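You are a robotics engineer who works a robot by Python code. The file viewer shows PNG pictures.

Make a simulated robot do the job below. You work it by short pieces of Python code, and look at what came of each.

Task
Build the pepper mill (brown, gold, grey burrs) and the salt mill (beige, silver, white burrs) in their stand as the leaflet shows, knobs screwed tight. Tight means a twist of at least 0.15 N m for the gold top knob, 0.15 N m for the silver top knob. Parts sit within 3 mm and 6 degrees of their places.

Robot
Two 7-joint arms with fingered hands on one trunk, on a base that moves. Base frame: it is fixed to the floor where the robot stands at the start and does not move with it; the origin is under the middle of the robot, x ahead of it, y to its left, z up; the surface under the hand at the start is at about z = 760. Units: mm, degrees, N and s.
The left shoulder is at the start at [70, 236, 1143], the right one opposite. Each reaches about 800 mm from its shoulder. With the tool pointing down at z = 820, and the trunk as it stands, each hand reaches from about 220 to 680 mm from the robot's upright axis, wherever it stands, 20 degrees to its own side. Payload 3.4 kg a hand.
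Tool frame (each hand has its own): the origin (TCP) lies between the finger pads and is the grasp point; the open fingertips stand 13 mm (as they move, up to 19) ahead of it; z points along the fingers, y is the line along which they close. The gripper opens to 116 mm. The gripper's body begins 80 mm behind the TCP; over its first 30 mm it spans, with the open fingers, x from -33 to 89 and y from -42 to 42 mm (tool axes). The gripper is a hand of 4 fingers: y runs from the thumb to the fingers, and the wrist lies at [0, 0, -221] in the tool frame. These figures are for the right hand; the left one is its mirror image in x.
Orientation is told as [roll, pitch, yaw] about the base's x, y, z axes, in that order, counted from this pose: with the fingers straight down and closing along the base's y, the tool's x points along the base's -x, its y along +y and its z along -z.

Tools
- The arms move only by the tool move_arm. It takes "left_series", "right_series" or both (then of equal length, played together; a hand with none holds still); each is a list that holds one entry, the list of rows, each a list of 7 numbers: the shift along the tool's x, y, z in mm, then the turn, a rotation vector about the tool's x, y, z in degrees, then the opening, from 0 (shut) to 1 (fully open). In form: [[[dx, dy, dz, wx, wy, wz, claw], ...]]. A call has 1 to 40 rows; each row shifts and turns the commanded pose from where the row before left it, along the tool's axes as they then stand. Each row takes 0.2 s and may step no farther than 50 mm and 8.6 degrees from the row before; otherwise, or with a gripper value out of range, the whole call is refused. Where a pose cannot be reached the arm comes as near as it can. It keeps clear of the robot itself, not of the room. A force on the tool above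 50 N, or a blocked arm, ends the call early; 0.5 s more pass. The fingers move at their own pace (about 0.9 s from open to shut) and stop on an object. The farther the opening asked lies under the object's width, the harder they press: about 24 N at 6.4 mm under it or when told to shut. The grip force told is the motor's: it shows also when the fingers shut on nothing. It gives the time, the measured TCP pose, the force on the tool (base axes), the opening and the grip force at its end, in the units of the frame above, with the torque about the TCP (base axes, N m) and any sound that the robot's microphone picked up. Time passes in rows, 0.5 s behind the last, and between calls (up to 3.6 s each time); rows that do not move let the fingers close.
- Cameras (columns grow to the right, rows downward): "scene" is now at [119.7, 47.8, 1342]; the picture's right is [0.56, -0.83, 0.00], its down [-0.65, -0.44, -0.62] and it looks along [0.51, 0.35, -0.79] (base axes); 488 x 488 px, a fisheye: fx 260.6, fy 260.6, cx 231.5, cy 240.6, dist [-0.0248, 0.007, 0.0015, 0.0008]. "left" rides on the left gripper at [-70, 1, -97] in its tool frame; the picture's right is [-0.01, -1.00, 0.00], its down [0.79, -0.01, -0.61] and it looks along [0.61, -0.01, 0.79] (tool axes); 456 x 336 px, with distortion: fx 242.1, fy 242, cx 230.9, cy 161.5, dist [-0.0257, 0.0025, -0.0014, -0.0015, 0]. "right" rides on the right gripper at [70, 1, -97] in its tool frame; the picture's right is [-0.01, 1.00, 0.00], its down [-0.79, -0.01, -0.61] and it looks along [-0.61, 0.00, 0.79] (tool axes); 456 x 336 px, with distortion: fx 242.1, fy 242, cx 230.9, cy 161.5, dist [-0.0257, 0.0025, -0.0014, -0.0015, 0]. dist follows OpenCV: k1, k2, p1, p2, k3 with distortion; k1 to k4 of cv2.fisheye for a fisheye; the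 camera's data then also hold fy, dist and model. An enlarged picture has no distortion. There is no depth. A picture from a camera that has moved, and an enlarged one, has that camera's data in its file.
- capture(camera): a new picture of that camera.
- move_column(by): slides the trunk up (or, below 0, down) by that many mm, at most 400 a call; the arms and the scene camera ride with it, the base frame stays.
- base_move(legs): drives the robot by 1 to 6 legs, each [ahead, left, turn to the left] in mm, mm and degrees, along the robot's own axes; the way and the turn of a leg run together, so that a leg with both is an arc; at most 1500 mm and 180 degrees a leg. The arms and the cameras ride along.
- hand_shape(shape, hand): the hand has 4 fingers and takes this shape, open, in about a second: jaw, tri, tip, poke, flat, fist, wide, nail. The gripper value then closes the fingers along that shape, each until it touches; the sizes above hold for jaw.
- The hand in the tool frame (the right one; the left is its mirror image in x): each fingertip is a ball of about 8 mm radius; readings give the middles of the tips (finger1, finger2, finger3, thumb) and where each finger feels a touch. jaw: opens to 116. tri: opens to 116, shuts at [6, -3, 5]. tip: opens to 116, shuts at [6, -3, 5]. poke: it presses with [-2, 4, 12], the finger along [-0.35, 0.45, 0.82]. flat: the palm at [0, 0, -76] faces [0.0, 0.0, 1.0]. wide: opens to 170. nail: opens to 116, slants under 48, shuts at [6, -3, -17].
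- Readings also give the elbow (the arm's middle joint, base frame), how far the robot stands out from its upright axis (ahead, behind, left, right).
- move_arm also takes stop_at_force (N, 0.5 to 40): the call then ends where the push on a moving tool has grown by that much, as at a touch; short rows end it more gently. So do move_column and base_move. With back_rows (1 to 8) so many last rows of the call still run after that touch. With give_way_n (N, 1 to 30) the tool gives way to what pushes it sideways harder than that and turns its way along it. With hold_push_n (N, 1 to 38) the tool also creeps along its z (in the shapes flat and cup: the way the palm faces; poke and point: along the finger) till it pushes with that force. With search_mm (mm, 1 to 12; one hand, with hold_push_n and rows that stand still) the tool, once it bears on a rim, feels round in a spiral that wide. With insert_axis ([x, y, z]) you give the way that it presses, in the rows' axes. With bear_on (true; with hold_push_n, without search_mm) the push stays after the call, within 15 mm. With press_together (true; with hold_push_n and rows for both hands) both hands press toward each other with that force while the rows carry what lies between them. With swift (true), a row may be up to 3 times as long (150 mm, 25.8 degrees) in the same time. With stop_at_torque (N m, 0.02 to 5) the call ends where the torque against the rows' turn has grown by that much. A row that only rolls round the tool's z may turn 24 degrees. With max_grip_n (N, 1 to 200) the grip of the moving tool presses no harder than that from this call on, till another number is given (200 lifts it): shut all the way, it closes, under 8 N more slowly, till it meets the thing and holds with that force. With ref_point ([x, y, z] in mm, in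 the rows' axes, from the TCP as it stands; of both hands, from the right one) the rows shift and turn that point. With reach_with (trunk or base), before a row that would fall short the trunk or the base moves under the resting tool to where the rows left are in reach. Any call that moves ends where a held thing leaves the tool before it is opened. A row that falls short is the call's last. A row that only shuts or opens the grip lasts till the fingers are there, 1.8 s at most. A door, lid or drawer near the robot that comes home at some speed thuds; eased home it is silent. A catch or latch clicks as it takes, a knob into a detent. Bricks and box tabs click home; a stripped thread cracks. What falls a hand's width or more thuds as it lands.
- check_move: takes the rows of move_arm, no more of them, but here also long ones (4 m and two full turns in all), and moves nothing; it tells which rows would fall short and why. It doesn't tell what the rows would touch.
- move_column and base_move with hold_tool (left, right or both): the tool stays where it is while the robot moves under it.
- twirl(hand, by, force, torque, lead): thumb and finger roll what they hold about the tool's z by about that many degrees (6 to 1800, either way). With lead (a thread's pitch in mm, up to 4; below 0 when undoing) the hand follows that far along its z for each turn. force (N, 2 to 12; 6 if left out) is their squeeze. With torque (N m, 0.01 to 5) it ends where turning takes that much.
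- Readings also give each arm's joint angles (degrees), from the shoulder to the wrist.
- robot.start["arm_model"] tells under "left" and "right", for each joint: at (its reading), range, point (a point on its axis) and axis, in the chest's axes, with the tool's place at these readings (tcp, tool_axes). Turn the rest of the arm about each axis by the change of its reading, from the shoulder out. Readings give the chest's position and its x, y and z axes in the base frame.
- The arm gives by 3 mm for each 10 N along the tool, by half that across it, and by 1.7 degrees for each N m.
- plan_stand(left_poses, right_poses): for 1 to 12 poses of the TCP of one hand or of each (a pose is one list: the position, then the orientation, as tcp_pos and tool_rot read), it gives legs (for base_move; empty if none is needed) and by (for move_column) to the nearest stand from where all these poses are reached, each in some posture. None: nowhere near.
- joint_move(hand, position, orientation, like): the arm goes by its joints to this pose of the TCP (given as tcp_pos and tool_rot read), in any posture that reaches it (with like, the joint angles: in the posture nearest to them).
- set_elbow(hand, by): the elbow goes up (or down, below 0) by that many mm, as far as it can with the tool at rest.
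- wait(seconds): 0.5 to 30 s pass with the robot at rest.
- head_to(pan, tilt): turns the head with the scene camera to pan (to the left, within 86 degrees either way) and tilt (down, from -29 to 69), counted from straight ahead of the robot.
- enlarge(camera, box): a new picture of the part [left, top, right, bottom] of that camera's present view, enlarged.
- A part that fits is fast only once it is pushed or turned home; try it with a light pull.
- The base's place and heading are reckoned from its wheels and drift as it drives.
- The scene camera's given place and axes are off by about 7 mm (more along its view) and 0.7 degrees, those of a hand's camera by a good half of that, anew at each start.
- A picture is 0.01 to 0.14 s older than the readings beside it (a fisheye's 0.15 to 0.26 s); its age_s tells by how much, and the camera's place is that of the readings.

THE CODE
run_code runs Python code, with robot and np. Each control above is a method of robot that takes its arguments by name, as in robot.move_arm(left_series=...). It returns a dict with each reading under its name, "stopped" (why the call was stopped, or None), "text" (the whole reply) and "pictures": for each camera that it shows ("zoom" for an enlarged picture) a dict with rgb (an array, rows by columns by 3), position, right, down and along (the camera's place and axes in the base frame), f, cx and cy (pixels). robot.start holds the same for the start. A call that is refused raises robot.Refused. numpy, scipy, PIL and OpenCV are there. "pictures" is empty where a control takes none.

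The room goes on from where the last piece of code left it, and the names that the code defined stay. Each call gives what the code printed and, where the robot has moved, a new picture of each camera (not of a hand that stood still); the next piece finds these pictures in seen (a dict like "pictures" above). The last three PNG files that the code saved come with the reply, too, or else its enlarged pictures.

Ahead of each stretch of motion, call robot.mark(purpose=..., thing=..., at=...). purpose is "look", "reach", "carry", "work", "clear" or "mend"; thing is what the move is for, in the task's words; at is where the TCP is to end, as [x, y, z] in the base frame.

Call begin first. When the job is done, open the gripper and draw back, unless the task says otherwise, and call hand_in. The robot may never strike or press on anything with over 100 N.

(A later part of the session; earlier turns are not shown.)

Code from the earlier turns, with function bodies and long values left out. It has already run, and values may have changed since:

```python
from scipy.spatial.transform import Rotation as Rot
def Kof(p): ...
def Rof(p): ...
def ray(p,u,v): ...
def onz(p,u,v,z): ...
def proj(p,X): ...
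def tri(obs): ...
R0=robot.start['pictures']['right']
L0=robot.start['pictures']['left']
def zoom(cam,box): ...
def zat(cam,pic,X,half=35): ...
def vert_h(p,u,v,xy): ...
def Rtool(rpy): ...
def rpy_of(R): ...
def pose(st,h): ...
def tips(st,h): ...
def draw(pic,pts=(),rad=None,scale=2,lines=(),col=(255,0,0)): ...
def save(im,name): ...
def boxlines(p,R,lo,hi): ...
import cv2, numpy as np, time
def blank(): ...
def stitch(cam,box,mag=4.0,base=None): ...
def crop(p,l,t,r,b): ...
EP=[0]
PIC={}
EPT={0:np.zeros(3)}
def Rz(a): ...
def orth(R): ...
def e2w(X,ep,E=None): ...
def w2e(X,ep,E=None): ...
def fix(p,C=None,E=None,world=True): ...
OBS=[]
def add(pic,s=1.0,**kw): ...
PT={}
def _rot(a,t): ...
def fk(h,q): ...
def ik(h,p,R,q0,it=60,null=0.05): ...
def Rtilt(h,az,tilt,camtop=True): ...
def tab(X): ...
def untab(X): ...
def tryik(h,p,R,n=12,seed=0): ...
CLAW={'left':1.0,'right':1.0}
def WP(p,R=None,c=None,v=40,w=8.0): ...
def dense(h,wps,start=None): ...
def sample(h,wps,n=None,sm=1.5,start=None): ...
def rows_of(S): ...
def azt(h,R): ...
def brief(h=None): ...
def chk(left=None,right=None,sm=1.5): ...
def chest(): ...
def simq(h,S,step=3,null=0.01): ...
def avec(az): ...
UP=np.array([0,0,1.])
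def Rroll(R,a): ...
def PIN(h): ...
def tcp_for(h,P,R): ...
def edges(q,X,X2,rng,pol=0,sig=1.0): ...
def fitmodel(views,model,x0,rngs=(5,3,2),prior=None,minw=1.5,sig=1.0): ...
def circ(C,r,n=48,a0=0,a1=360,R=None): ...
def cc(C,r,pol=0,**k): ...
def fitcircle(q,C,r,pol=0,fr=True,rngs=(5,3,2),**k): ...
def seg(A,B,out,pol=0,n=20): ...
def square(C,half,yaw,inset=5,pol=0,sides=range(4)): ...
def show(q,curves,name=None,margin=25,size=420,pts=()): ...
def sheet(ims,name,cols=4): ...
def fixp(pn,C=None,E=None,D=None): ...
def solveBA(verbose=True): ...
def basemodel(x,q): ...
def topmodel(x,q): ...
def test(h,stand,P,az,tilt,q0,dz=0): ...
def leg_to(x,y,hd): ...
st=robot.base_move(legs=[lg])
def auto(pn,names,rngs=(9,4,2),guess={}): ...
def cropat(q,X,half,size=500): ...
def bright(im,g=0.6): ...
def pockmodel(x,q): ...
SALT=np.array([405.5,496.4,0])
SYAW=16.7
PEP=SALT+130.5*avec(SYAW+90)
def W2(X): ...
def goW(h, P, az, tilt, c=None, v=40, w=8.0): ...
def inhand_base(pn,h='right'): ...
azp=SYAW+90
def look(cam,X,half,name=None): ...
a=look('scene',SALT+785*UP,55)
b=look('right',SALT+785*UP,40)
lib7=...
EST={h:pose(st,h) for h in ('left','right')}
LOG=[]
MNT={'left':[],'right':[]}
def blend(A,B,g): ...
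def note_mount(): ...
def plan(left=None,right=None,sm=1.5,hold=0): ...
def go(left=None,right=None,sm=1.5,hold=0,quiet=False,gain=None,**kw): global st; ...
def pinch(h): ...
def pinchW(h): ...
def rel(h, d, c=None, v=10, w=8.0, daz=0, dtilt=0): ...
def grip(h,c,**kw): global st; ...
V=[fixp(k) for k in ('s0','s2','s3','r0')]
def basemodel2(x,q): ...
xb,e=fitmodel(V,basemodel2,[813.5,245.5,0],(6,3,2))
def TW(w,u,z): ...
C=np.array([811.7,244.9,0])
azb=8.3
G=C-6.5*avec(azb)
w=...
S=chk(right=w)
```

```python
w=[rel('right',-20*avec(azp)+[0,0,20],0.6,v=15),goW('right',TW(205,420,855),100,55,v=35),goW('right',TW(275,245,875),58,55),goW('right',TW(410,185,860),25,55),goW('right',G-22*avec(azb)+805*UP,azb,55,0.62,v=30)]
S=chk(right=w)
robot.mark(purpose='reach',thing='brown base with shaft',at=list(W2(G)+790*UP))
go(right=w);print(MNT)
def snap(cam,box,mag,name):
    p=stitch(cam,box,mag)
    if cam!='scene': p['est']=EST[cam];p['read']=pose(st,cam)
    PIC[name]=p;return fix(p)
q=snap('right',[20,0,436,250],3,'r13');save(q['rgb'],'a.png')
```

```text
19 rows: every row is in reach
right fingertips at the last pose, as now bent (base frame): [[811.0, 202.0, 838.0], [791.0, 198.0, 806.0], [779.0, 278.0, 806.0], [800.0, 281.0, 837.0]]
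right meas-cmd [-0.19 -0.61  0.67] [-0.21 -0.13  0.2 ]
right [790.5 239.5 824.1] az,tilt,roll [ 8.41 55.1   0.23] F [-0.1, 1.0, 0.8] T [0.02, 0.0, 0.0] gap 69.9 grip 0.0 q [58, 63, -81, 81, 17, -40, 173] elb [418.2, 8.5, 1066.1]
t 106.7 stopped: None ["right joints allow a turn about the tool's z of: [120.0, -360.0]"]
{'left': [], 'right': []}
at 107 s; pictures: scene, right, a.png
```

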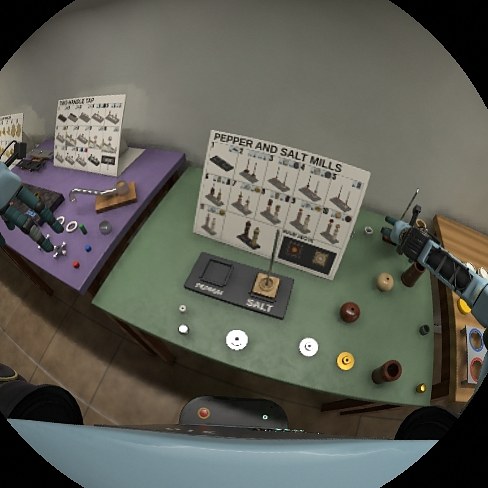

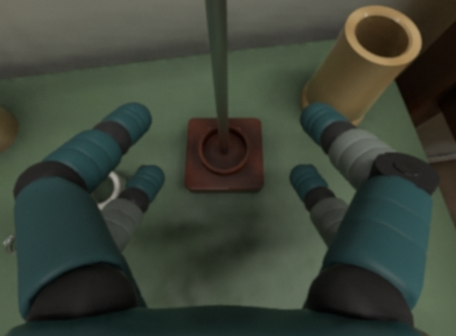

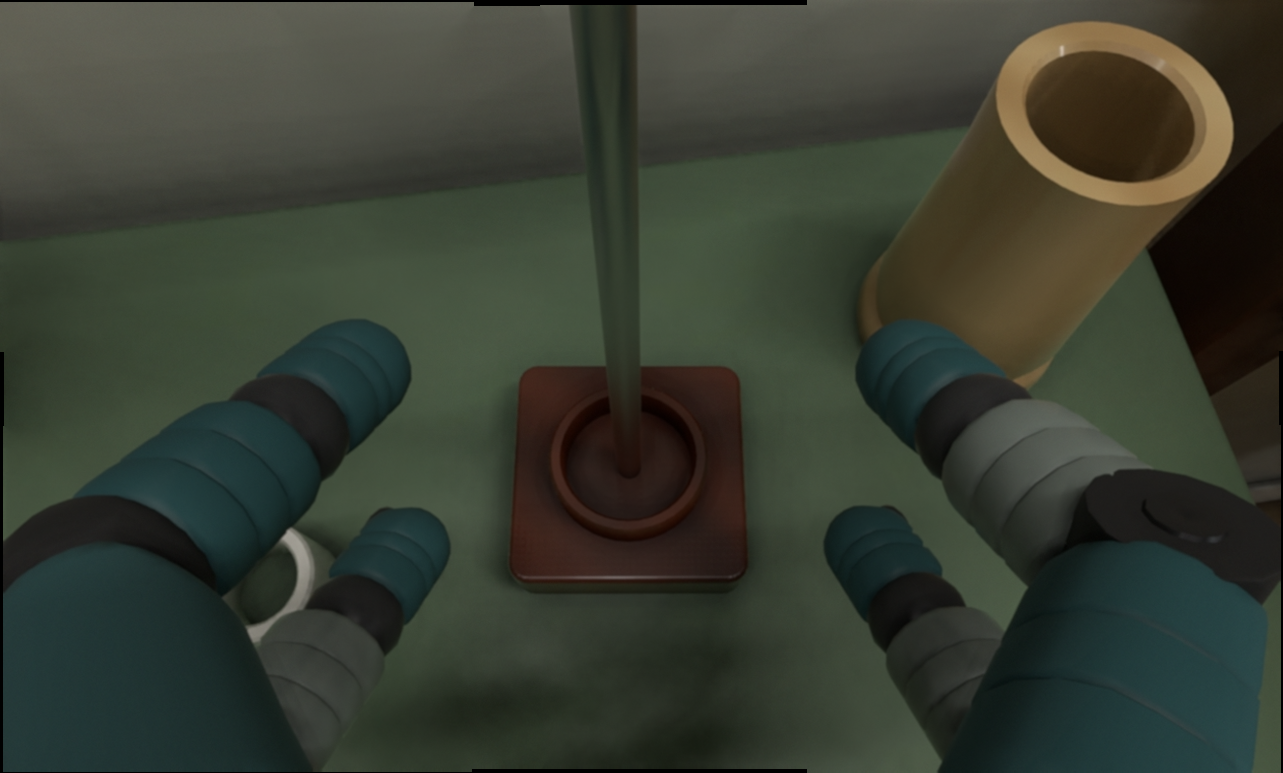

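```python
def mount_of(p,ps): return (p['position']-ps[0])@ps[1],ps[1].T@orth(Rof(p))
for p_,ps in ((PIC['r13'],PIC['r13']['read']),(R0,pose(robot.start,'right')),(L0,pose(robot.start,'left'))):
    m=mount_of(p_,ps);print(m[0],np.round(m[1].T,4).tolist())
np.set_printoptions(precision=2,suppress=True,linewidth=170)
qb=dict(q,rgb=bright(q['rgb']))
def topm(x,q):
    cx,cy,yaw,zt=x
    return square([cx,cy,zt-0.5],27.8,yaw,6,0,[0,1,3])+[cc([cx,cy,zt+8.6],15.6,0,a0=yaw+30,a1=yaw+330)]
x,e=fitmodel([qb],topm,[811.7,244.9,8.3,776.5],(8,4,2));print(x,e)
ims=[show(qb,topm(x,qb))]
s4=snap('scene',[235,215,305,310],6,'s4')
xs,e=fitmodel([s4],lambda x,q:[cc([x[0],x[1],x[3]+8.6],15.6,0,a0=40,a1=350)]+square([x[0],x[1],x[3]-0.5],27.8,x[2],6,0,[0]),[405.5,496.4,16.7,790],(6,3,2),prior=np.array([9,9,3,.01]));print(xs,e)
def shaftm(x,q,z0=800,z1=975,r=3.0):
    A=np.array([x[0],x[1],z0]);B=np.array([x[2],x[3],z1]);o=[]
    n=np.cross(B-A,(A+B)/2-q['position']);n/=np.linalg.norm(n)
    return [seg(A+s*n*r,B+s*n*r,s*n,0,40) for s in (1,-1)]
save(draw(s4,[np.r_[xs[:2],z] for z in (790,850,900,950,990)],scale=1.5),'b.png');sheet(ims,'a.png')
```

```text
[ 71.48   0.54 -96.61] [[-0.0095, 1.0, -0.0002], [-0.795, -0.0077, -0.6066], [-0.6065, -0.0056, 0.795]]
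[ 67.87  -0.14 -96.28] [[-0.0105, 0.9999, -0.0034], [-0.7945, -0.0104, -0.6072], [-0.6072, -0.0037, 0.7946]]
[-70.6    3.53 -96.51] [[-0.0103, -0.9999, -0.0003], [0.7938, -0.008, -0.6082], [0.6081, -0.0064, 0.7938]]
[812.02 246.53   8.45 775.12] (0.21622321162680286, 1.0)
[405.01 496.14  17.01 790.  ] (0.2421059287276916, 1.0)
at 107 s; pictures: b.png, a.png
```

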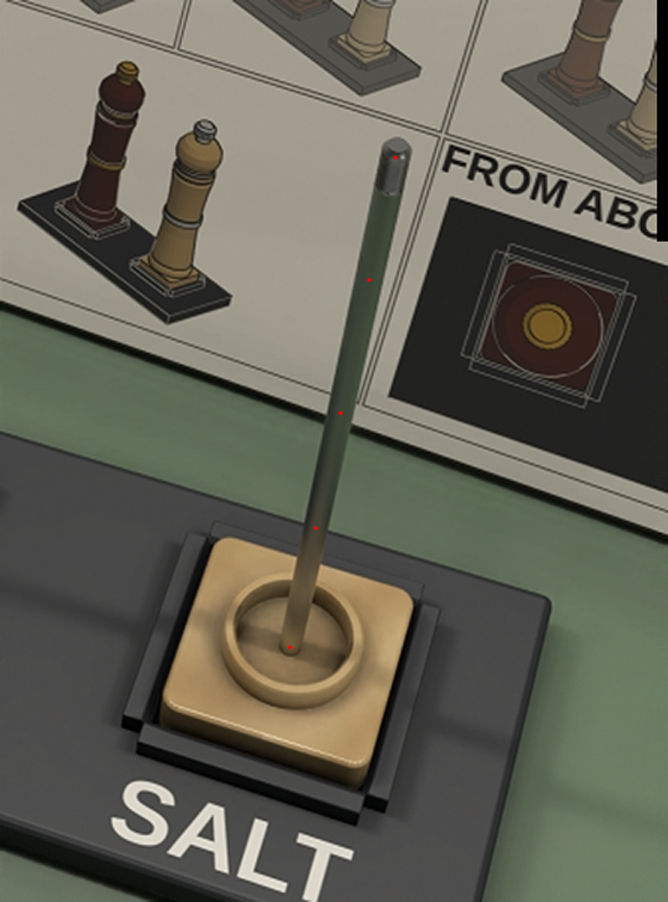

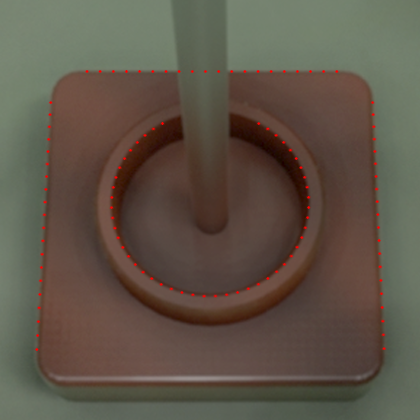

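```python
MOUNT={'right':(np.array([70,1,-97.]),orth(np.array([[-0.01,1,-0.002],[-0.7947,-0.009,-0.607],[-0.607,-0.0046,0.7948]]).T)),
       'left':(np.array([-70,1,-97.]),orth(np.array([[-0.0103,-0.9999,-0.0003],[0.7938,-0.008,-0.6082],[0.6081,-0.0064,0.7938]]).T))}
def estcam(p,ps=None):
    ps=ps or p['est'];m=MOUNT[p['cam']];R=ps[1]@m[1];q=dict(p);q.update(position=ps[0]+ps[1]@m[0],right=R[:,0],down=R[:,1],along=R[:,2]);return fix(q)
qe=estcam(PIC['r13']);qe['rgb']=bright(qe['rgb'])
x,e=fitmodel([qe],topm,[811.7,244.9,8.3,776.5],(8,4,2));print(x,e)
x,e=fitmodel([qe],topm,[*x[:3],776.3],(4,2),prior=np.array([9,9,9,.01]));print(x,e)
C=np.r_[x[:2],0];azb=x[2];G=C-6.5*avec(azb)
go(right=[goW('right',G+782*UP,azb,55,0.6,v=12),goW('right',G+772.5*UP,azb,55,0.56,v=5)],sm=1)
def hlook(h,X,half,name=None):
    b=robot.capture(camera=h)['pictures'][h];b=dict(b,cam=h,ep=EP[0],est=EST[h]);q=estcam(b);u,v=proj(q,X)[0];d=np.linalg.norm(np.asarray(X)-q['position'])
    H,W=b['rgb'].shape[:2];hv=min(max(half*b['f']/d,H/12),H/2);hu=hv*W/H
    u=min(max(u,hu),W-hu);v=min(max(v,hv),H-hv)
    z=zoom(h,[u-hu,v-hv,u+hu,v+hv]);z.update(cam=h,ep=EP[0],est=EST[h],read=pose(st,h))
    if name: PIC[name]=z
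    return estcam(z)
qe=hlook('right',C+777*UP,36);qe['rgb']=bright(qe['rgb'])
x,e=fitmodel([qe],topm,[*x[:3],776.3],(8,4,2));print(x,e,(np.r_[x[:2],x[3]]-pinchW('right'))@Rz(azb))
save(show(qe,topm(x,qe)),'a.png')
```

```text
[810.94 246.06   8.24 773.71] (0.19324701585847248, 1.0)
[809.68 245.97   8.14 776.3 ] (1.368453009046815, 0.3619047619047619)
right meas-cmd [-0.33  0.02  1.17] [-0.21 -0.13 -0.04]
right [810.1 244.4 792.1] az,tilt,roll [ 8.01 55.1   0.23] F [0.7, -0.4, 0.7] T [-0.04, 0.01, 0.01] gap 64.0 grip 0.1 q [49, 54, -69, 69, 15, -36, 166] elb [414.5, 32.2, 1029.5]
t 108.4 stopped: None ["right joints allow a turn about the tool's z of: [210.0, -360.0]"]
[810.34 245.58   8.4  773.89] (0.29532426330990863, 0.9807692307692307) [ 7.17 -0.48  1.1 ]
at 108 s; pictures: scene, right, a.png
```

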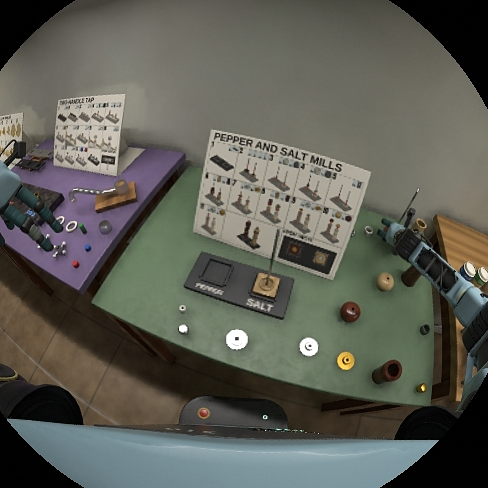

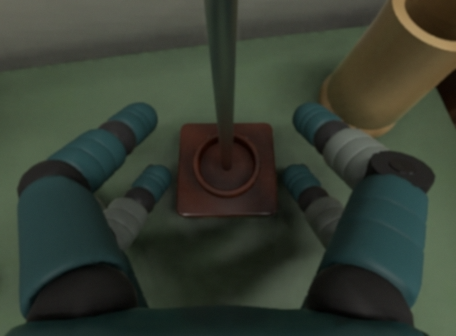

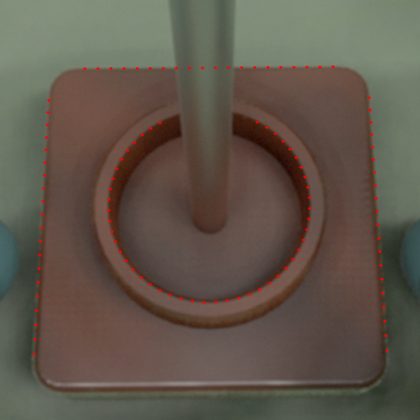

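```python
def toolcam(p,tilt=55):
    """picture posed in a frame with the pinch at the origin, fingers toward +x"""
    h=p['cam'];R=Rtilt(h,0,tilt);q=dict(p);q['ep']=0;return estcam(q,(-R@PIN(h),R))
zb=hlook('right',C+777*UP,36,'r14')
ims=[]
for k,g in (('r9',[4.2,0,9]),('r14',[7,0,2])):
    q=toolcam(PIC[k]);q['rgb']=bright(q['rgb'])
    x,e=fitmodel([q],topm,[g[0],g[1],0,g[2]],(12,8,4,2));print(k,x,e)
    def m2(y,q): return square([y[0],y[1],y[3]-0.5],y[4],y[2],6,0,[0,1,3])+[cc([y[0],y[1],y[3]+8.6],y[5],0,a0=30,a1=330)]
    y,e=fitmodel([q],m2,[*x,27.8,15.6],(4,2),prior=np.array([9,9,9,.01,9,9]));print(k,y,e)
    ims.append(show(q,m2(y,q)))
sheet(ims,'a.png')
```

```text
r9 [ 5.31 -0.86 -0.66  6.97] (0.18928778012914937, 0.9903846153846154)
r9 [ 5.33 -0.86 -0.67  6.97 27.77 15.64] (0.136115970220623, 0.9903846153846154)
r14 [ 7.17 -0.48  0.26  1.09] (0.280902128492049, 0.9807692307692307)
r14 [ 7.22 -0.48  0.26  1.09 27.74 15.67] (0.07734050362542283, 0.9807692307692307)
at 108 s; pictures: a.png
```

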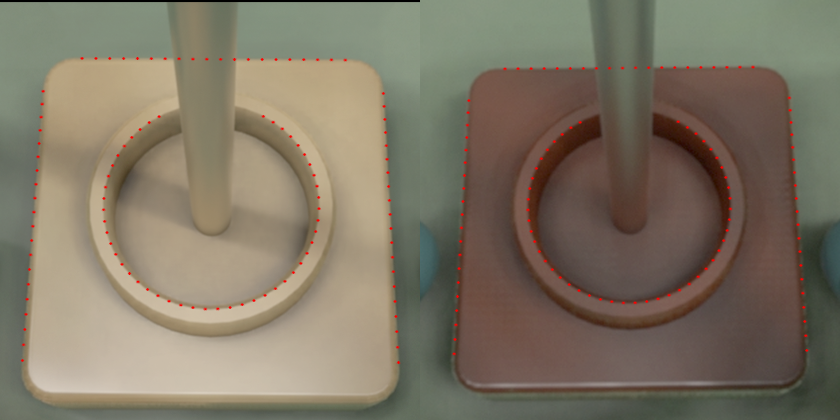

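```python
go(right=[rel('right',np.array([0,0,-1.8])+0.5*avec(azb)-0.4*avec(azb+90),0.5,v=3)],sm=0,quiet=True)
grip('right',0.0,max_grip_n=14)
robot.mark(purpose='carry',thing='brown base with shaft',at=list(W2(PEP)+805*UP))
go(right=[rel('right',[0,0,20],v=8)],hold=2);print(st['right_mean force'])
z=hlook('right',pinchW('right')+6*avec(azb)+5*UP,36,'r15')
def m_hand(x,q):
    cx,cy,yaw,zt=x;a=avec(yaw);b=avec(yaw+90);C=np.array([cx,cy,zt-0.5])
    return [seg(C+s*b*27.6-a*22,C+s*b*27.6-a*14,s*b,0,10) for s in (1,-1)]+[cc([cx,cy,zt+8.6],15.65,0,a0=yaw+95,a1=yaw+265)]+square([cx,cy,zt],26.6,yaw,6,0,[2])
ims=[]
for k in ('r12','r15'):
    q=toolcam(PIC[k]);q['rgb']=bright(q['rgb']);x,e=fitmodel([q],m_hand,[6.5,-0.5,0,3],(8,4,2));print(k,x,e);ims.append(show(q,m_hand(x,q)))
relb=x.copy();sheet(ims,'a.png')
```

```text
right [811.4 245.1 788.5] az,tilt,roll [ 8.01 55.1   0.23] F [-0.3, -0.4, -0.4] T [0.01, -0.01, 0.04] gap 13.7 grip 13.5 q [49, 54, -69, 69, 14, -36, 167] elb [410.6, 32.7, 1029.9]
t 114.4 stopped: None ['right_touch: [-, [-19.1, 28.0, 4.3], [-19.1, -27.6, 3.7], -]', "right joints allow a turn about the tool's z of: [210.0, -360.0]"]
[[19.2, 6.1, 4.0], [-19.1, 32.4, 4.1], [-19.1, -32.6, 4.6], [18.4, -4.0, 4.8]]
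right meas-cmd [2.1  0.43 0.03] [-0.15  0.12 -0.02]
right [813.1 244.7 809.3] az,tilt,roll [ 8.01 54.9   0.23] F [0.6, 0.5, -0.9] T [-0.02, 0.0, 0.03] gap 13.7 grip 13.6 q [44, 54, -58, 72, 16, -39, 158] elb [410.9, 28.6, 1027.1]
t 116.0 stopped: None ['right_touch: [-, [-19.6, 28.2, 4.2], [-18.5, -28.4, 3.8], -]', "right joints allow a turn about the tool's z of: [210.0, -360.0]"]
[0.01, -0.1, -0.67]
r12 [ 7.54 -0.01  0.09  4.91] (0.25187816060830476, 0.75)
r15 [ 6.93 -0.74  0.29  4.95] (0.18727089488942428, 0.7727272727272727)
at 117 s; pictures: scene, right, a.png
```

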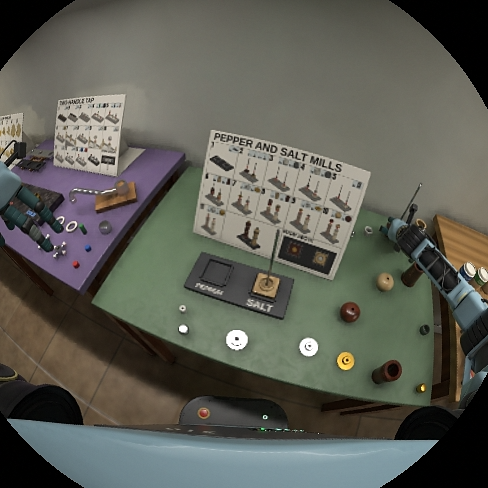

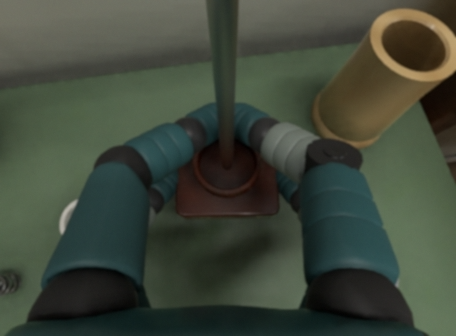

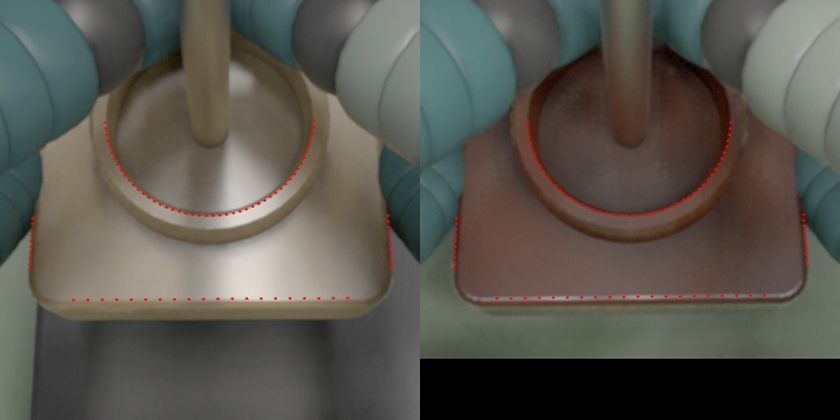

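```python
azp=SYAW-0.2;Gp=PEP-Rz(azp)@np.r_[relb[:2],0]
w=[goW('right',TW(490,170,850),12,55,v=25),goW('right',TW(300,245,850),28,55,v=35),goW('right',TW(160,420,835),42,55,v=30),goW('right',TW(142,530,825),38,55,v=30),goW('right',TW(165,635,818),22,55,v=25),goW('right',Gp+810*UP,azp,55,v=15),goW('right',Gp+799*UP,azp,55,v=8)]
S=chk(right=w);simq('right',S['right'],3,null=0.03)
```

```text
30 rows: right hand would fall short: row 14, 15, 16 (row 14: joint 4 at its end (1 is at the shoulder); short by 25.0 mm and 2.0 degrees; the last pose is in reach with the trunk moved by -50.0 mm; with reach_with the robot looks for a place from which the rows are in reach)
right fingertips at the last pose, as now bent (base frame): [[383.0, 618.0, 831.0], [370.0, 585.0, 800.0], [351.0, 649.0, 800.0], [381.0, 627.0, 831.0]]
0 [812, 244, 809] [42, 53, -54, 72, 15, -40, 156] err 0 elb [407, 29, 1017]
3 [786, 244, 858] [35, 60, -44, 87, 21, -46, 150] err 0 elb [395, -5, 1028]
6 [693, 251, 868] [15, 73, -34, 111, 17, -47, 158] err 0 elb [363, -61, 1057]
9 [589, 261, 868] [-20, 87, -12, 132, 5, -47, 170] err 24 elb [348, -90, 1115]
12 [512, 306, 863] [-24, 64, -10, 142, 0, -56, 154] err 0 elb [294, -89, 1017]
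15 [438, 356, 857] [-22, 46, -24, 142, -12, -63, 140] err 37 elb [244, -56, 949]
18 [377, 417, 850] [-18, 27, -40, 142, -27, -68, 131] err 0 elb [192, 9, 896]
21 [342, 496, 843] [-13, 5, -50, 126, -44, -72, 131] err 0 elb [147, 104, 872]
24 [335, 570, 838] [-5, -14, -53, 103, -57, -77, 142] err 0 elb [131, 202, 883]
27 [358, 612, 831] [8, -21, -51, 85, -57, -81, 153] err 0 elb [162, 257, 901]
30 [368, 620, 817] [12, -21, -52, 79, -54, -82, 158] err 0 elb [179, 266, 905]
at 120 s; pictures: scene
```

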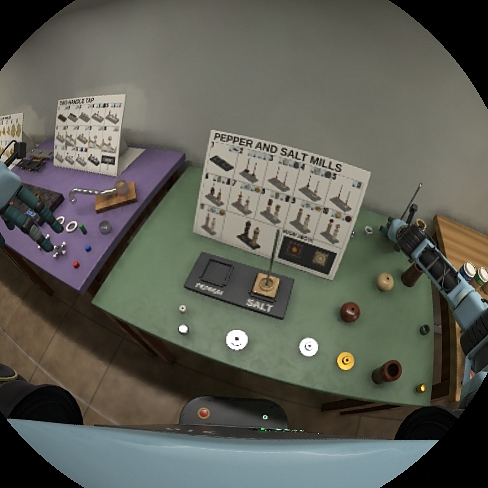

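```python
w=[goW('right',TW(490,170,845),15,55,v=25),goW('right',TW(330,235,835),45,55,v=35,w=6),goW('right',TW(235,350,830),68,55,v=30,w=6),goW('right',TW(175,440,825),66,55,v=30,w=6),goW('right',TW(138,530,820),48,55,v=30,w=6),goW('right',TW(165,635,818),24,55,v=25,w=6),goW('right',Gp+810*UP,azp,55,v=15),goW('right',Gp+799*UP,azp,55,v=8)]
def ok(left=None,right=None,sm=1.5):
    S=plan(left,right,sm);RW={h:rows_of(S[h]) for h in S};n=len(list(RW.values())[0])
    if n>40:
        k=int(np.ceil(n/40));RW={h:rows_of(S[h][:-1][::k]+[S[h][-1]]) for h in S}
    t=robot.check_move(**{h+'_series':[RW[h]] for h in RW})['text'];print(n,'rows:',t.split('\n')[0]);return 'every row is in reach' in t
if ok(right=w):
    go(right=w)
    a=look('scene',PEP+785*UP,55);b=hlook('right',PEP+785*UP-10*avec(azp),34)
    sheet([show(dict(q,rgb=bright(q['rgb'])),square(PEP+780.9*UP,30.15,SYAW,0),size=600,margin=60) for q in (a,b)],'a.png')
```

```text
30 rows: every row is in reach
right meas-cmd [ 0.55 -0.88  1.87] [-0.03  0.1  -0.07]
right [368.2 619.  819.3] az,tilt,roll [16.5 54.9 -0. ] F [-0.5, 0.4, -0.7] T [0.01, 0.03, 0.03] gap 13.6 grip 14.4 q [32, -10, -71, 81, -28, -95, 172] elb [266.3, 272.3, 923.9]
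t 129.2 stopped: None ['right_touch: [-, [-19.5, 28.0, 4.2], [-18.8, -27.8, 3.5], -]', "right joints allow a turn about the tool's z of: [0.0, -360.0]"]
at 131 s; pictures: scene, right, a.png
```

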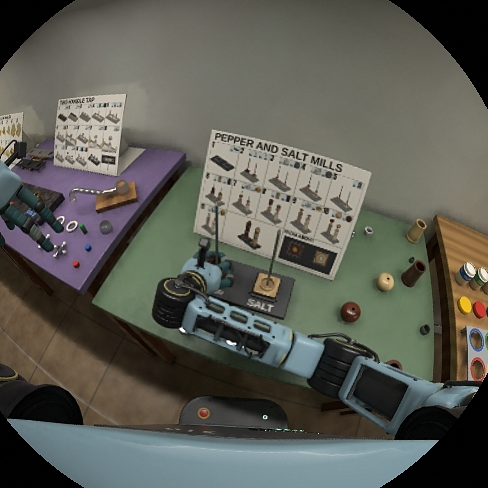

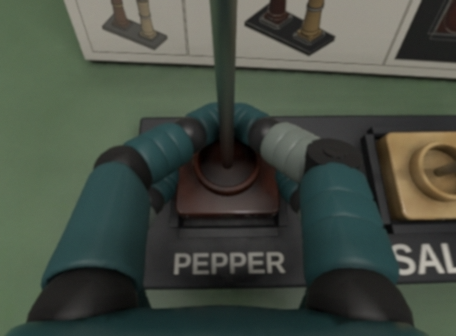

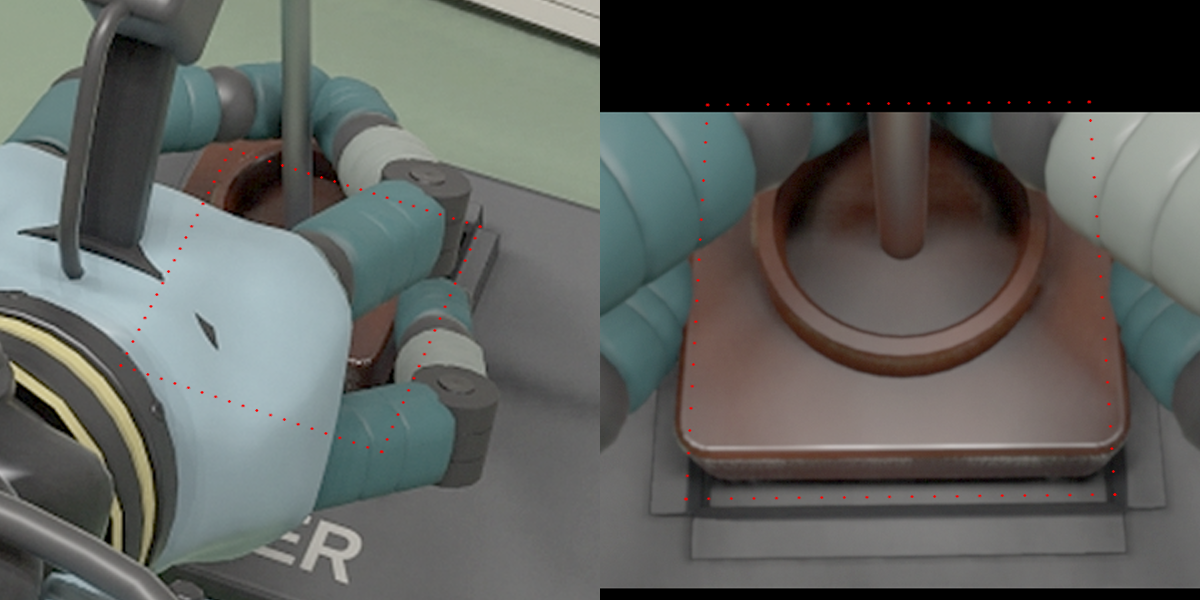

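```python
d=-2.4*avec(azp)-1.0*avec(azp+90)
go(right=[rel('right',d-4*UP,v=2.5,daz=0.3),rel('right',d-14*UP,v=1.5,daz=0.3)],sm=0,stop_at_force=2.5);print(pinchW('right'))
b=hlook('right',PEP+785*UP-10*avec(azp),34)
sheet([show(dict(q,rgb=bright(q['rgb'])),square(PEP+780.9*UP,30.15,SYAW,0),size=600,margin=60) for q in (b,)],'a.png')
```

```text
!! off target
right meas-cmd [1.   0.57 6.33] [ 0.04  0.06 -0.35]
right [366.9 618.4 810.7] az,tilt,roll [16.52 54.9  -0.06] F [0.0, -0.2, -0.3] T [0.01, -0.04, -0.02] gap 13.6 grip 14.0 q [31, -9, -72, 80, -29, -94, 173] elb [265.3, 267.6, 918.9]
t 135.3 stopped: None ['right_touch: [-, [-19.3, 28.1, 3.6], [-20.1, -27.7, 4.6], -]', "right joints allow a turn about the tool's z of: [0.0, -360.0]"]
[360.35 618.67 792.28]
at 137 s; pictures: scene, right, a.png
```

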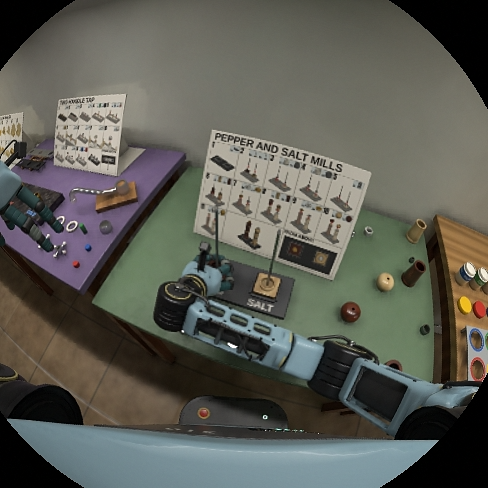

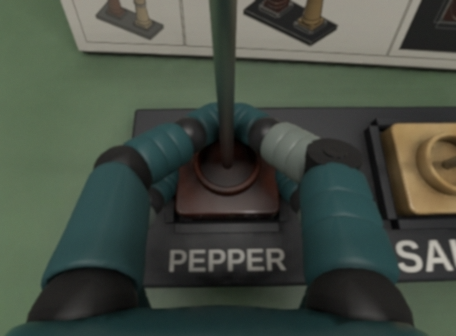

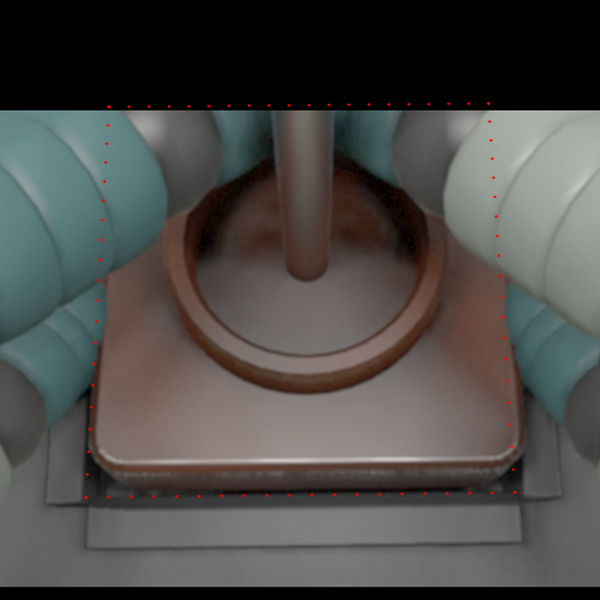

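```python
print(st['text'][-900:])
robot.mark(purpose='clear',thing='brown base with shaft',at=list(EST['right'][0]))
grip('right',0.55)
b=hlook('right',PEP+785*UP,42,'r16')
sheet([show(dict(q,rgb=bright(q['rgb'])),square(PEP+780.9*UP,30.15,SYAW,0),size=600,margin=60) for q in (b,)],'a.png')
```

```text
2, 100.9, 12.0, 120.7, -64.8, 108.9, -55.5]
left_elbow: [-210.3, 758.2, 1208.7]
right_tcp_pos: [366.9, 618.4, 810.7]
right_tool_rot: [-0.1, 54.9, -163.6]
right_wrist_force: [0.0, -0.2, -0.3]
right_wrist_torque: [0.01, -0.04, -0.02]
right_finger_gap: 13.6
right_grasp_force: 14.0
right_shape: tip
right_fingertips: [[19.2, 6.1, 4.0], [-19.1, 32.4, 4.1], [-19.1, -32.6, 4.6], [18.4, -4.0, 4.8]]
right_touch: [-, [-19.3, 28.1, 3.6], [-20.1, -27.7, 4.6], -]
right_joint angles: [30.9, -9.2, -71.6, 80.0, -28.6, -94.4, 173.4]
right_elbow: [265.3, 267.6, 918.9]
right joints allow a turn about the tool's z of: [0.0, -360.0]
trunk travel left (down, up): [-650.0, 290.0]
robot x, y, heading: [-4.8, 292.2, 32.4]
stands out: [516.0, 263.0, 576.0, 294.0]
chest position: [-3.9, 293.0, 1144.8]
chest axes: [[0.842, 0.5395, -0.0018], [-0.5395, 0.842, -0.002], [0.0005, 0.0026, 1.0]]
head pan, tilt: [5.0, 52.0]
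right [366.8 618.2 810.8] az,tilt,roll [16.62 54.9  -0.06] F [-0.2, -0.2, -1.0] T [-0.03, 0.03, 0.01] gap 63.9 grip 0.0 q [31, -9, -72, 80, -29, -94, 173] elb [263.7, 266.4, 923.0]
t 138.3 stopped: None ["right joints allow a turn about the tool's z of: [0.0, -360.0]"]
[[18.8, 40.4, 5.2], [-19.4, 41.0, 4.8], [-19.1, -40.2, 5.6], [19.3, -40.7, 5.7]]
at 138 s; pictures: scene, right, a.png
```

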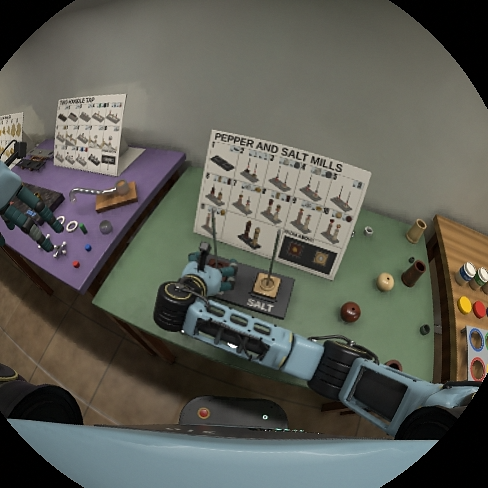

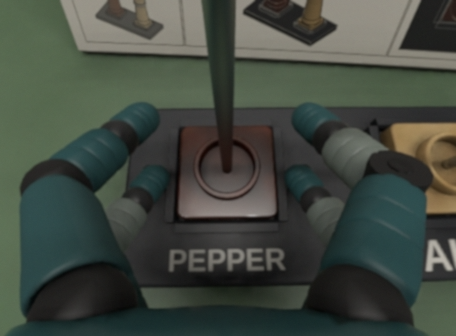

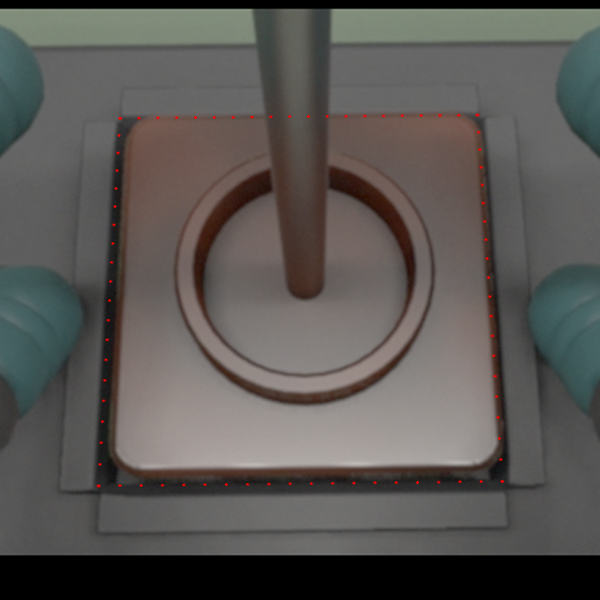

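```python
def toolonly(p):
    q=dict(p);q['ep']=0;return estcam(q,(np.zeros(3),np.eye(3)))
def onx(q,u,v,x):
    d=ray(q,u,v);o=q['position'];return o+d*(x-o[0])/d[0]
q=toolonly(PIC['r13'])
for uv in [(365,368),(290,425),(105,545),(905,368),(975,425),(1180,520)]: print(onx(q,*uv,19))
for uv in [(408,548),(352,610),(868,548),(918,610)]: print(onx(q,*uv,-19))
q=toolonly(PIC['r12'])
for uv in [(468,232),(260,335),(150,760),(692,230),(905,325),(990,750),(172,340),(997,300)]: print(onx(q,*uv,19))
s3=fixp('s3');s2=fixp('s2')
def ob(pn,n): return [o[2:4] for o in OBS if o[0]==pn and o[1]==n][0]
PT['gcone']=onz(s3,*ob('s3','gcone'),PT['wcone'][2]);print(PT['gcone'],tab(PT['gcone']),tab(PT['blow']),tab(PT['ylow']),tab(PT['wcone']))
s5=snap('scene',[195,195,300,310],6,'s5')
sheet([cropat(fixp(k),X,22,400)['rgb'] for k,X in (('s0',PT['wcone']-6*UP),('s1',PT['wcone']-6*UP),('r12',PT['wcone']-6*UP),('s3',PT['gcone']-6*UP),('s2',PT['wring']-6*UP),('s2',untab([481,302,770])))],'a.png',3)
save(draw(s5,[PEP+z*UP for z in (790,850,900,950,993)]+[SALT+z*UP for z in (790,850,900,950,993)],scale=1.2),'b.png')
```

```text
[ 19.   -41.54   5.37]
[ 19.   -46.76 -11.56]
[ 19.   -57.52 -36.67]
[19.   43.07  4.68]
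[ 19.    47.83 -12.32]
[ 19.    63.86 -33.25]
[-19.   -42.59   6.01]
[-19.   -48.09 -10.03]
[-19.    44.39   5.33]
[-19.    48.97 -10.78]
[ 19.   -14.31  -9.88]
[ 19.   -35.39 -32.6 ]
[ 19.  -26.9 -77.3]
[19.   17.16 -9.59]
[ 19.    39.54 -31.33]
[ 19.    29.05 -77.11]
[ 19.   -45.13 -33.43]
[ 19.    52.55 -26.5 ]
[765.96 146.55 774.12] [452.75  79.62 774.12] [373.64  98.14 832.72] [562.36  63.15 832.72] [ 88.76 690.8  774.12]
at 138 s; pictures: a.png, b.png
```

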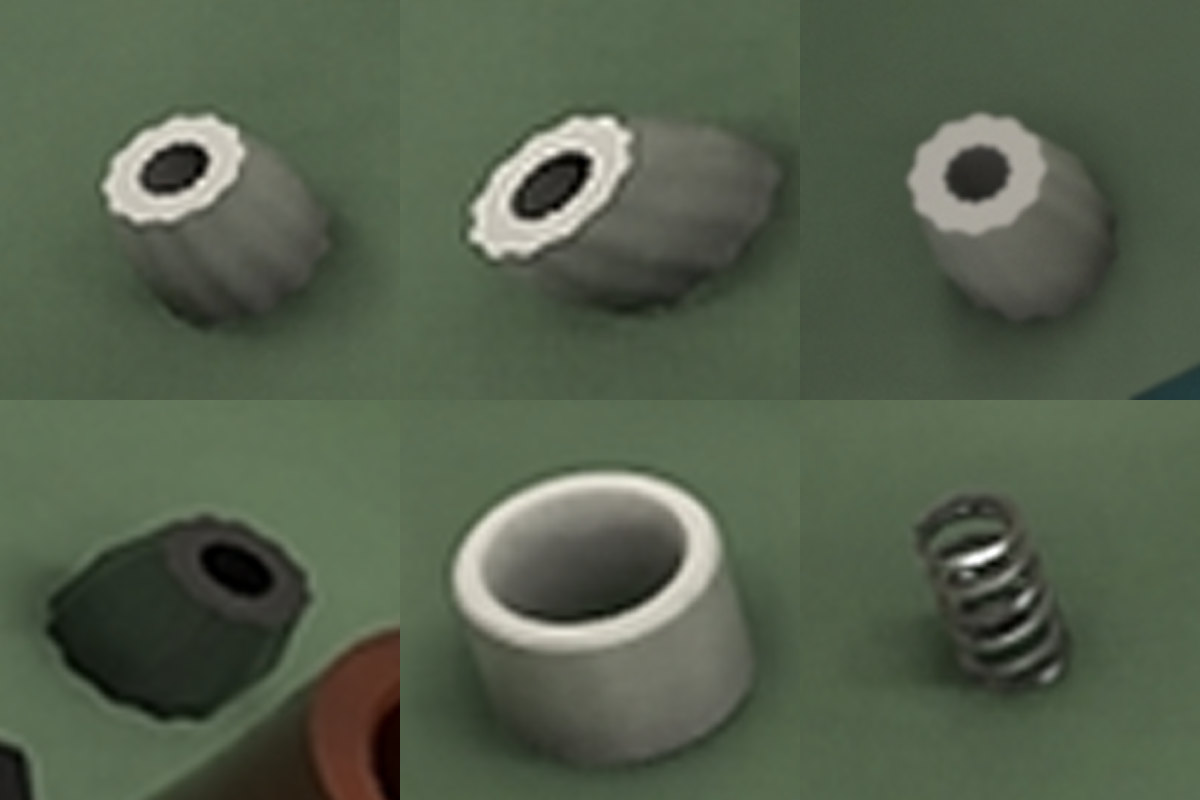

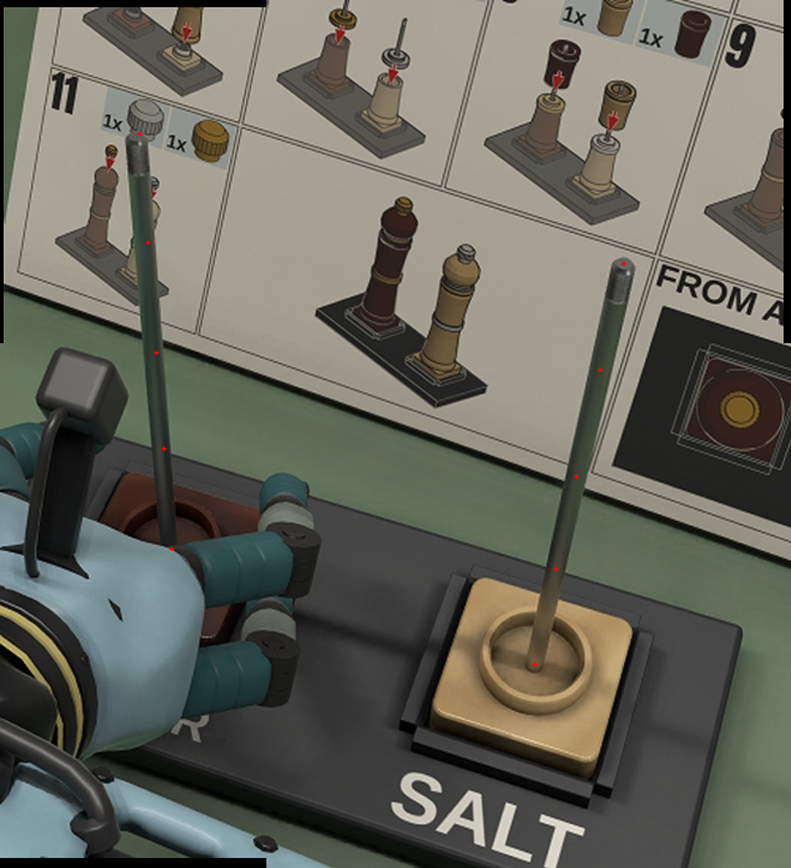

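```python
def conem(x,q):
    cx,cy,zt=x[:3];azc=np.degrees(np.arctan2(q['position'][1]-cy,q['position'][0]-cx))
    return [cc([cx,cy,zt],3.47,1),cc([cx,cy,zt],x[5],0),cc([cx,cy,x[3]],x[4],0,a0=azc-70,a1=azc+70)]
V=[fixp(k) for k in ('s0','s1','s3','l0','r12')]
x,e=fitmodel(V,conem,[*PT['wcone'],757,9.5,7.3],(4,2));print(x,e)
sheet([show(q,conem(x,q),size=240,margin=8) for q in V],'a.png',5)
GC=onz(fixp('s3'),*ob('s3','gcone'),777);GC[2]=0;print(GC,tab(GC))
w=[rel('right',-25*avec(azp)+[0,0,15],0.55,v=15),goW('right',TW(138,620,820),24,55,0.5,v=30),goW('right',TW(138,530,822),48,55,0.3),goW('right',TW(175,440,828),66,55,0.25),goW('right',TW(235,350,832),68,55),goW('right',TW(335,240,840),47,50),goW('right',TW(440,170,830),22,30),goW('right',GC+800*UP,8,20,v=25)]
S=plan(right=w);simq('right',S['right'],6,null=0.03);ok(right=w)
```

```text
[238.   623.46 774.02 758.5    9.49   7.06] (0.2344769681934158, 0.8777777777777778)
[762.65 147.73   0.  ] [449.93  81.72   0.  ]
0 [367, 618, 811] [27, -12, -67, 78, -35, -91, 170] err 0 elb [245, 267, 916]
6 [325, 527, 839] [2, 8, -61, 119, -40, -81, 143] err 0 elb [207, 131, 871]
12 [465, 359, 850] [-16, 78, -19, 134, 25, -23, 127] err 0 elb [332, -91, 1074]
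18 [666, 254, 852] [-50, 109, 19, 107, 52, -21, 148] err 0 elb [396, -38, 1186]
24 [776, 156, 814] [-64, 136, 13, 60, 140, -32, 102] err 62 elb [444, 77, 1208]
25 [779, 148, 811] [-64, 138, 11, 57, 146, -33, 99] err 74 elb [445, 84, 1210]
25 rows: right hand would fall short: row 2 (row 2: the arm would meet the robot's body; short by 14.0 mm and 0.0 degrees; another posture of the arm reaches the last pose; with reach_with the robot looks for a place from which the rows are in reach)
at 138 s; pictures: scene, a.png
```

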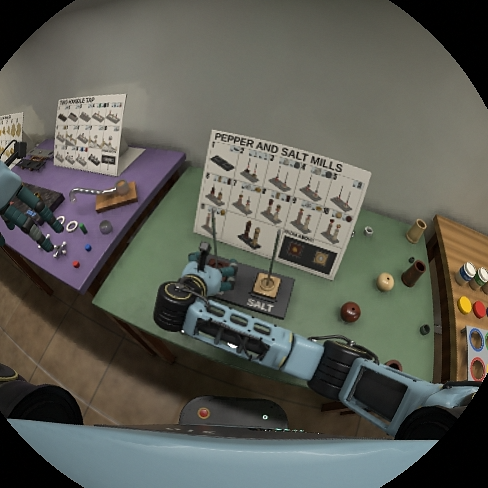

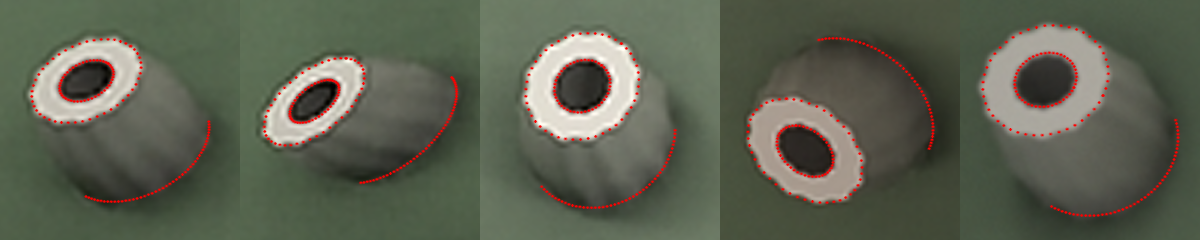

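```python
GC=onz(fixp('s3'),*ob('s3','gcone'),776);GC[2]=0
w=[rel('right',-12*avec(azp)+[0,0,15],0.55,v=12,daz=6),goW('right',TW(160,640,822),34,55,0.55,v=25),goW('right',TW(140,540,822),50,55,0.3),goW('right',TW(175,440,828),66,55,0.25),goW('right',TW(235,350,832),68,55),goW('right',TW(335,240,840),47,50),goW('right',TW(440,170,830),24,30),goW('right',GC+800*UP,12,20,v=25)]
if ok(right=w):
    robot.mark(purpose='reach',thing='grey cone burr',at=list(W2(GC)+775*UP))
    go(right=w)
    q=hlook('right',GC+776*UP,30,'r17');save(draw(q,[GC+776*UP],scale=1.5),'a.png')
```

```text
24 rows: every row is in reach
right meas-cmd [ 1.74 -1.2   1.9 ] [ 0.2  -0.06  0.2 ]
right [781.9 147.8 813.1] az,tilt,roll [12.78 20.1  -0.19] F [-0.1, -0.3, 0.5] T [0.0, -0.04, -0.02] gap 29.4 grip 0.1 q [50, 55, -42, 55, 61, -68, 102] elb [416.8, 31.7, 1048.1]
t 143.7 stopped: None ["right joints allow a turn about the tool's z of: [70.0, -270.0]"]
at 144 s; pictures: scene, right, a.png
```

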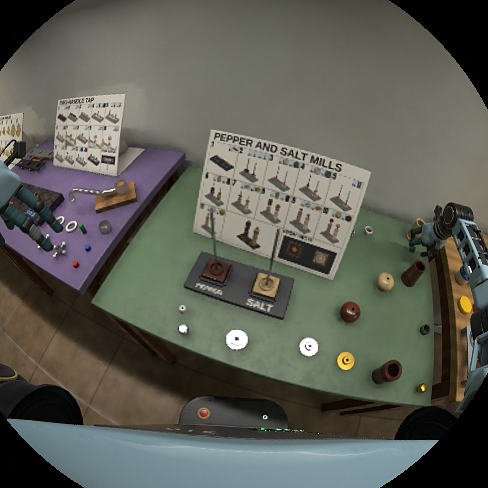

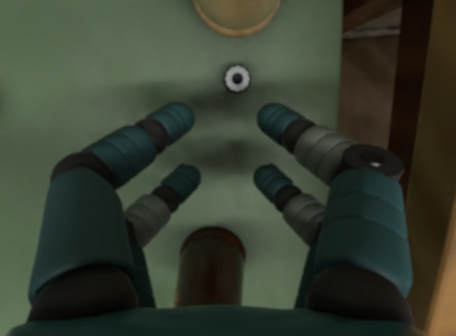

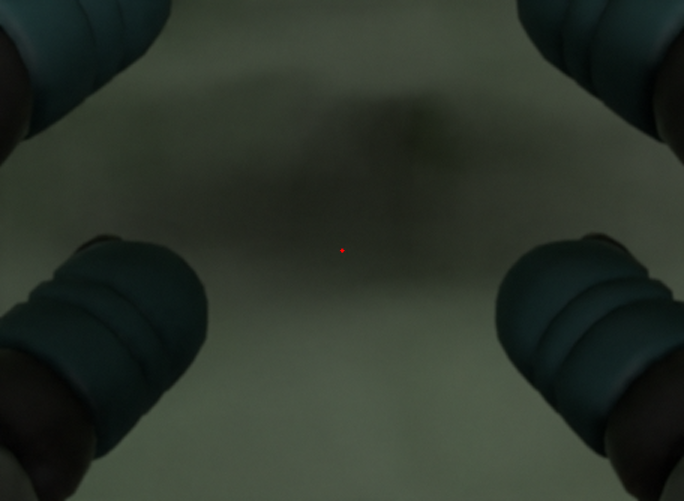

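```python
q=snap('right',[150,0,320,320],3,'r18');q=estcam(PIC['r18']);save(bright(q['rgb']),'a.png')
print(onz(estcam(dict(seen['right'],cam='right',ep=1,est=EST['right'])),237,78,776))
z=zoom('scene',[385,205,465,285]);z.update(cam='scene',ep=1);save(draw(fix(z),[GC+776*UP,[815,152,776]],scale=1.5),'b.png')
print(st['text'][-600:])
```

```text
[819.79 151.57 776.  ]
inger_gap: 29.4
right_grasp_force: 0.1
right_shape: tip
right_fingertips: [[18.9, 21.4, 4.1], [-19.3, 23.6, 3.9], [-19.5, -22.9, 4.1], [18.7, -22.9, 4.1]]
right_joint angles: [49.9, 54.6, -42.5, 54.7, 60.7, -67.8, 102.5]
right_elbow: [416.8, 31.7, 1048.1]
right joints allow a turn about the tool's z of: [70.0, -270.0]
trunk travel left (down, up): [-650.0, 290.0]
robot x, y, heading: [-4.8, 292.2, 32.4]
stands out: [635.0, 263.0, 574.0, 606.0]
chest position: [-2.0, 293.3, 1143.3]
chest axes: [[0.842, 0.5395, -0.002], [-0.5395, 0.842, 0.0002], [0.0018, 0.0009, 1.0]]
head pan, tilt: [5.0, 52.0]
at 144 s; pictures: a.png, b.png
```

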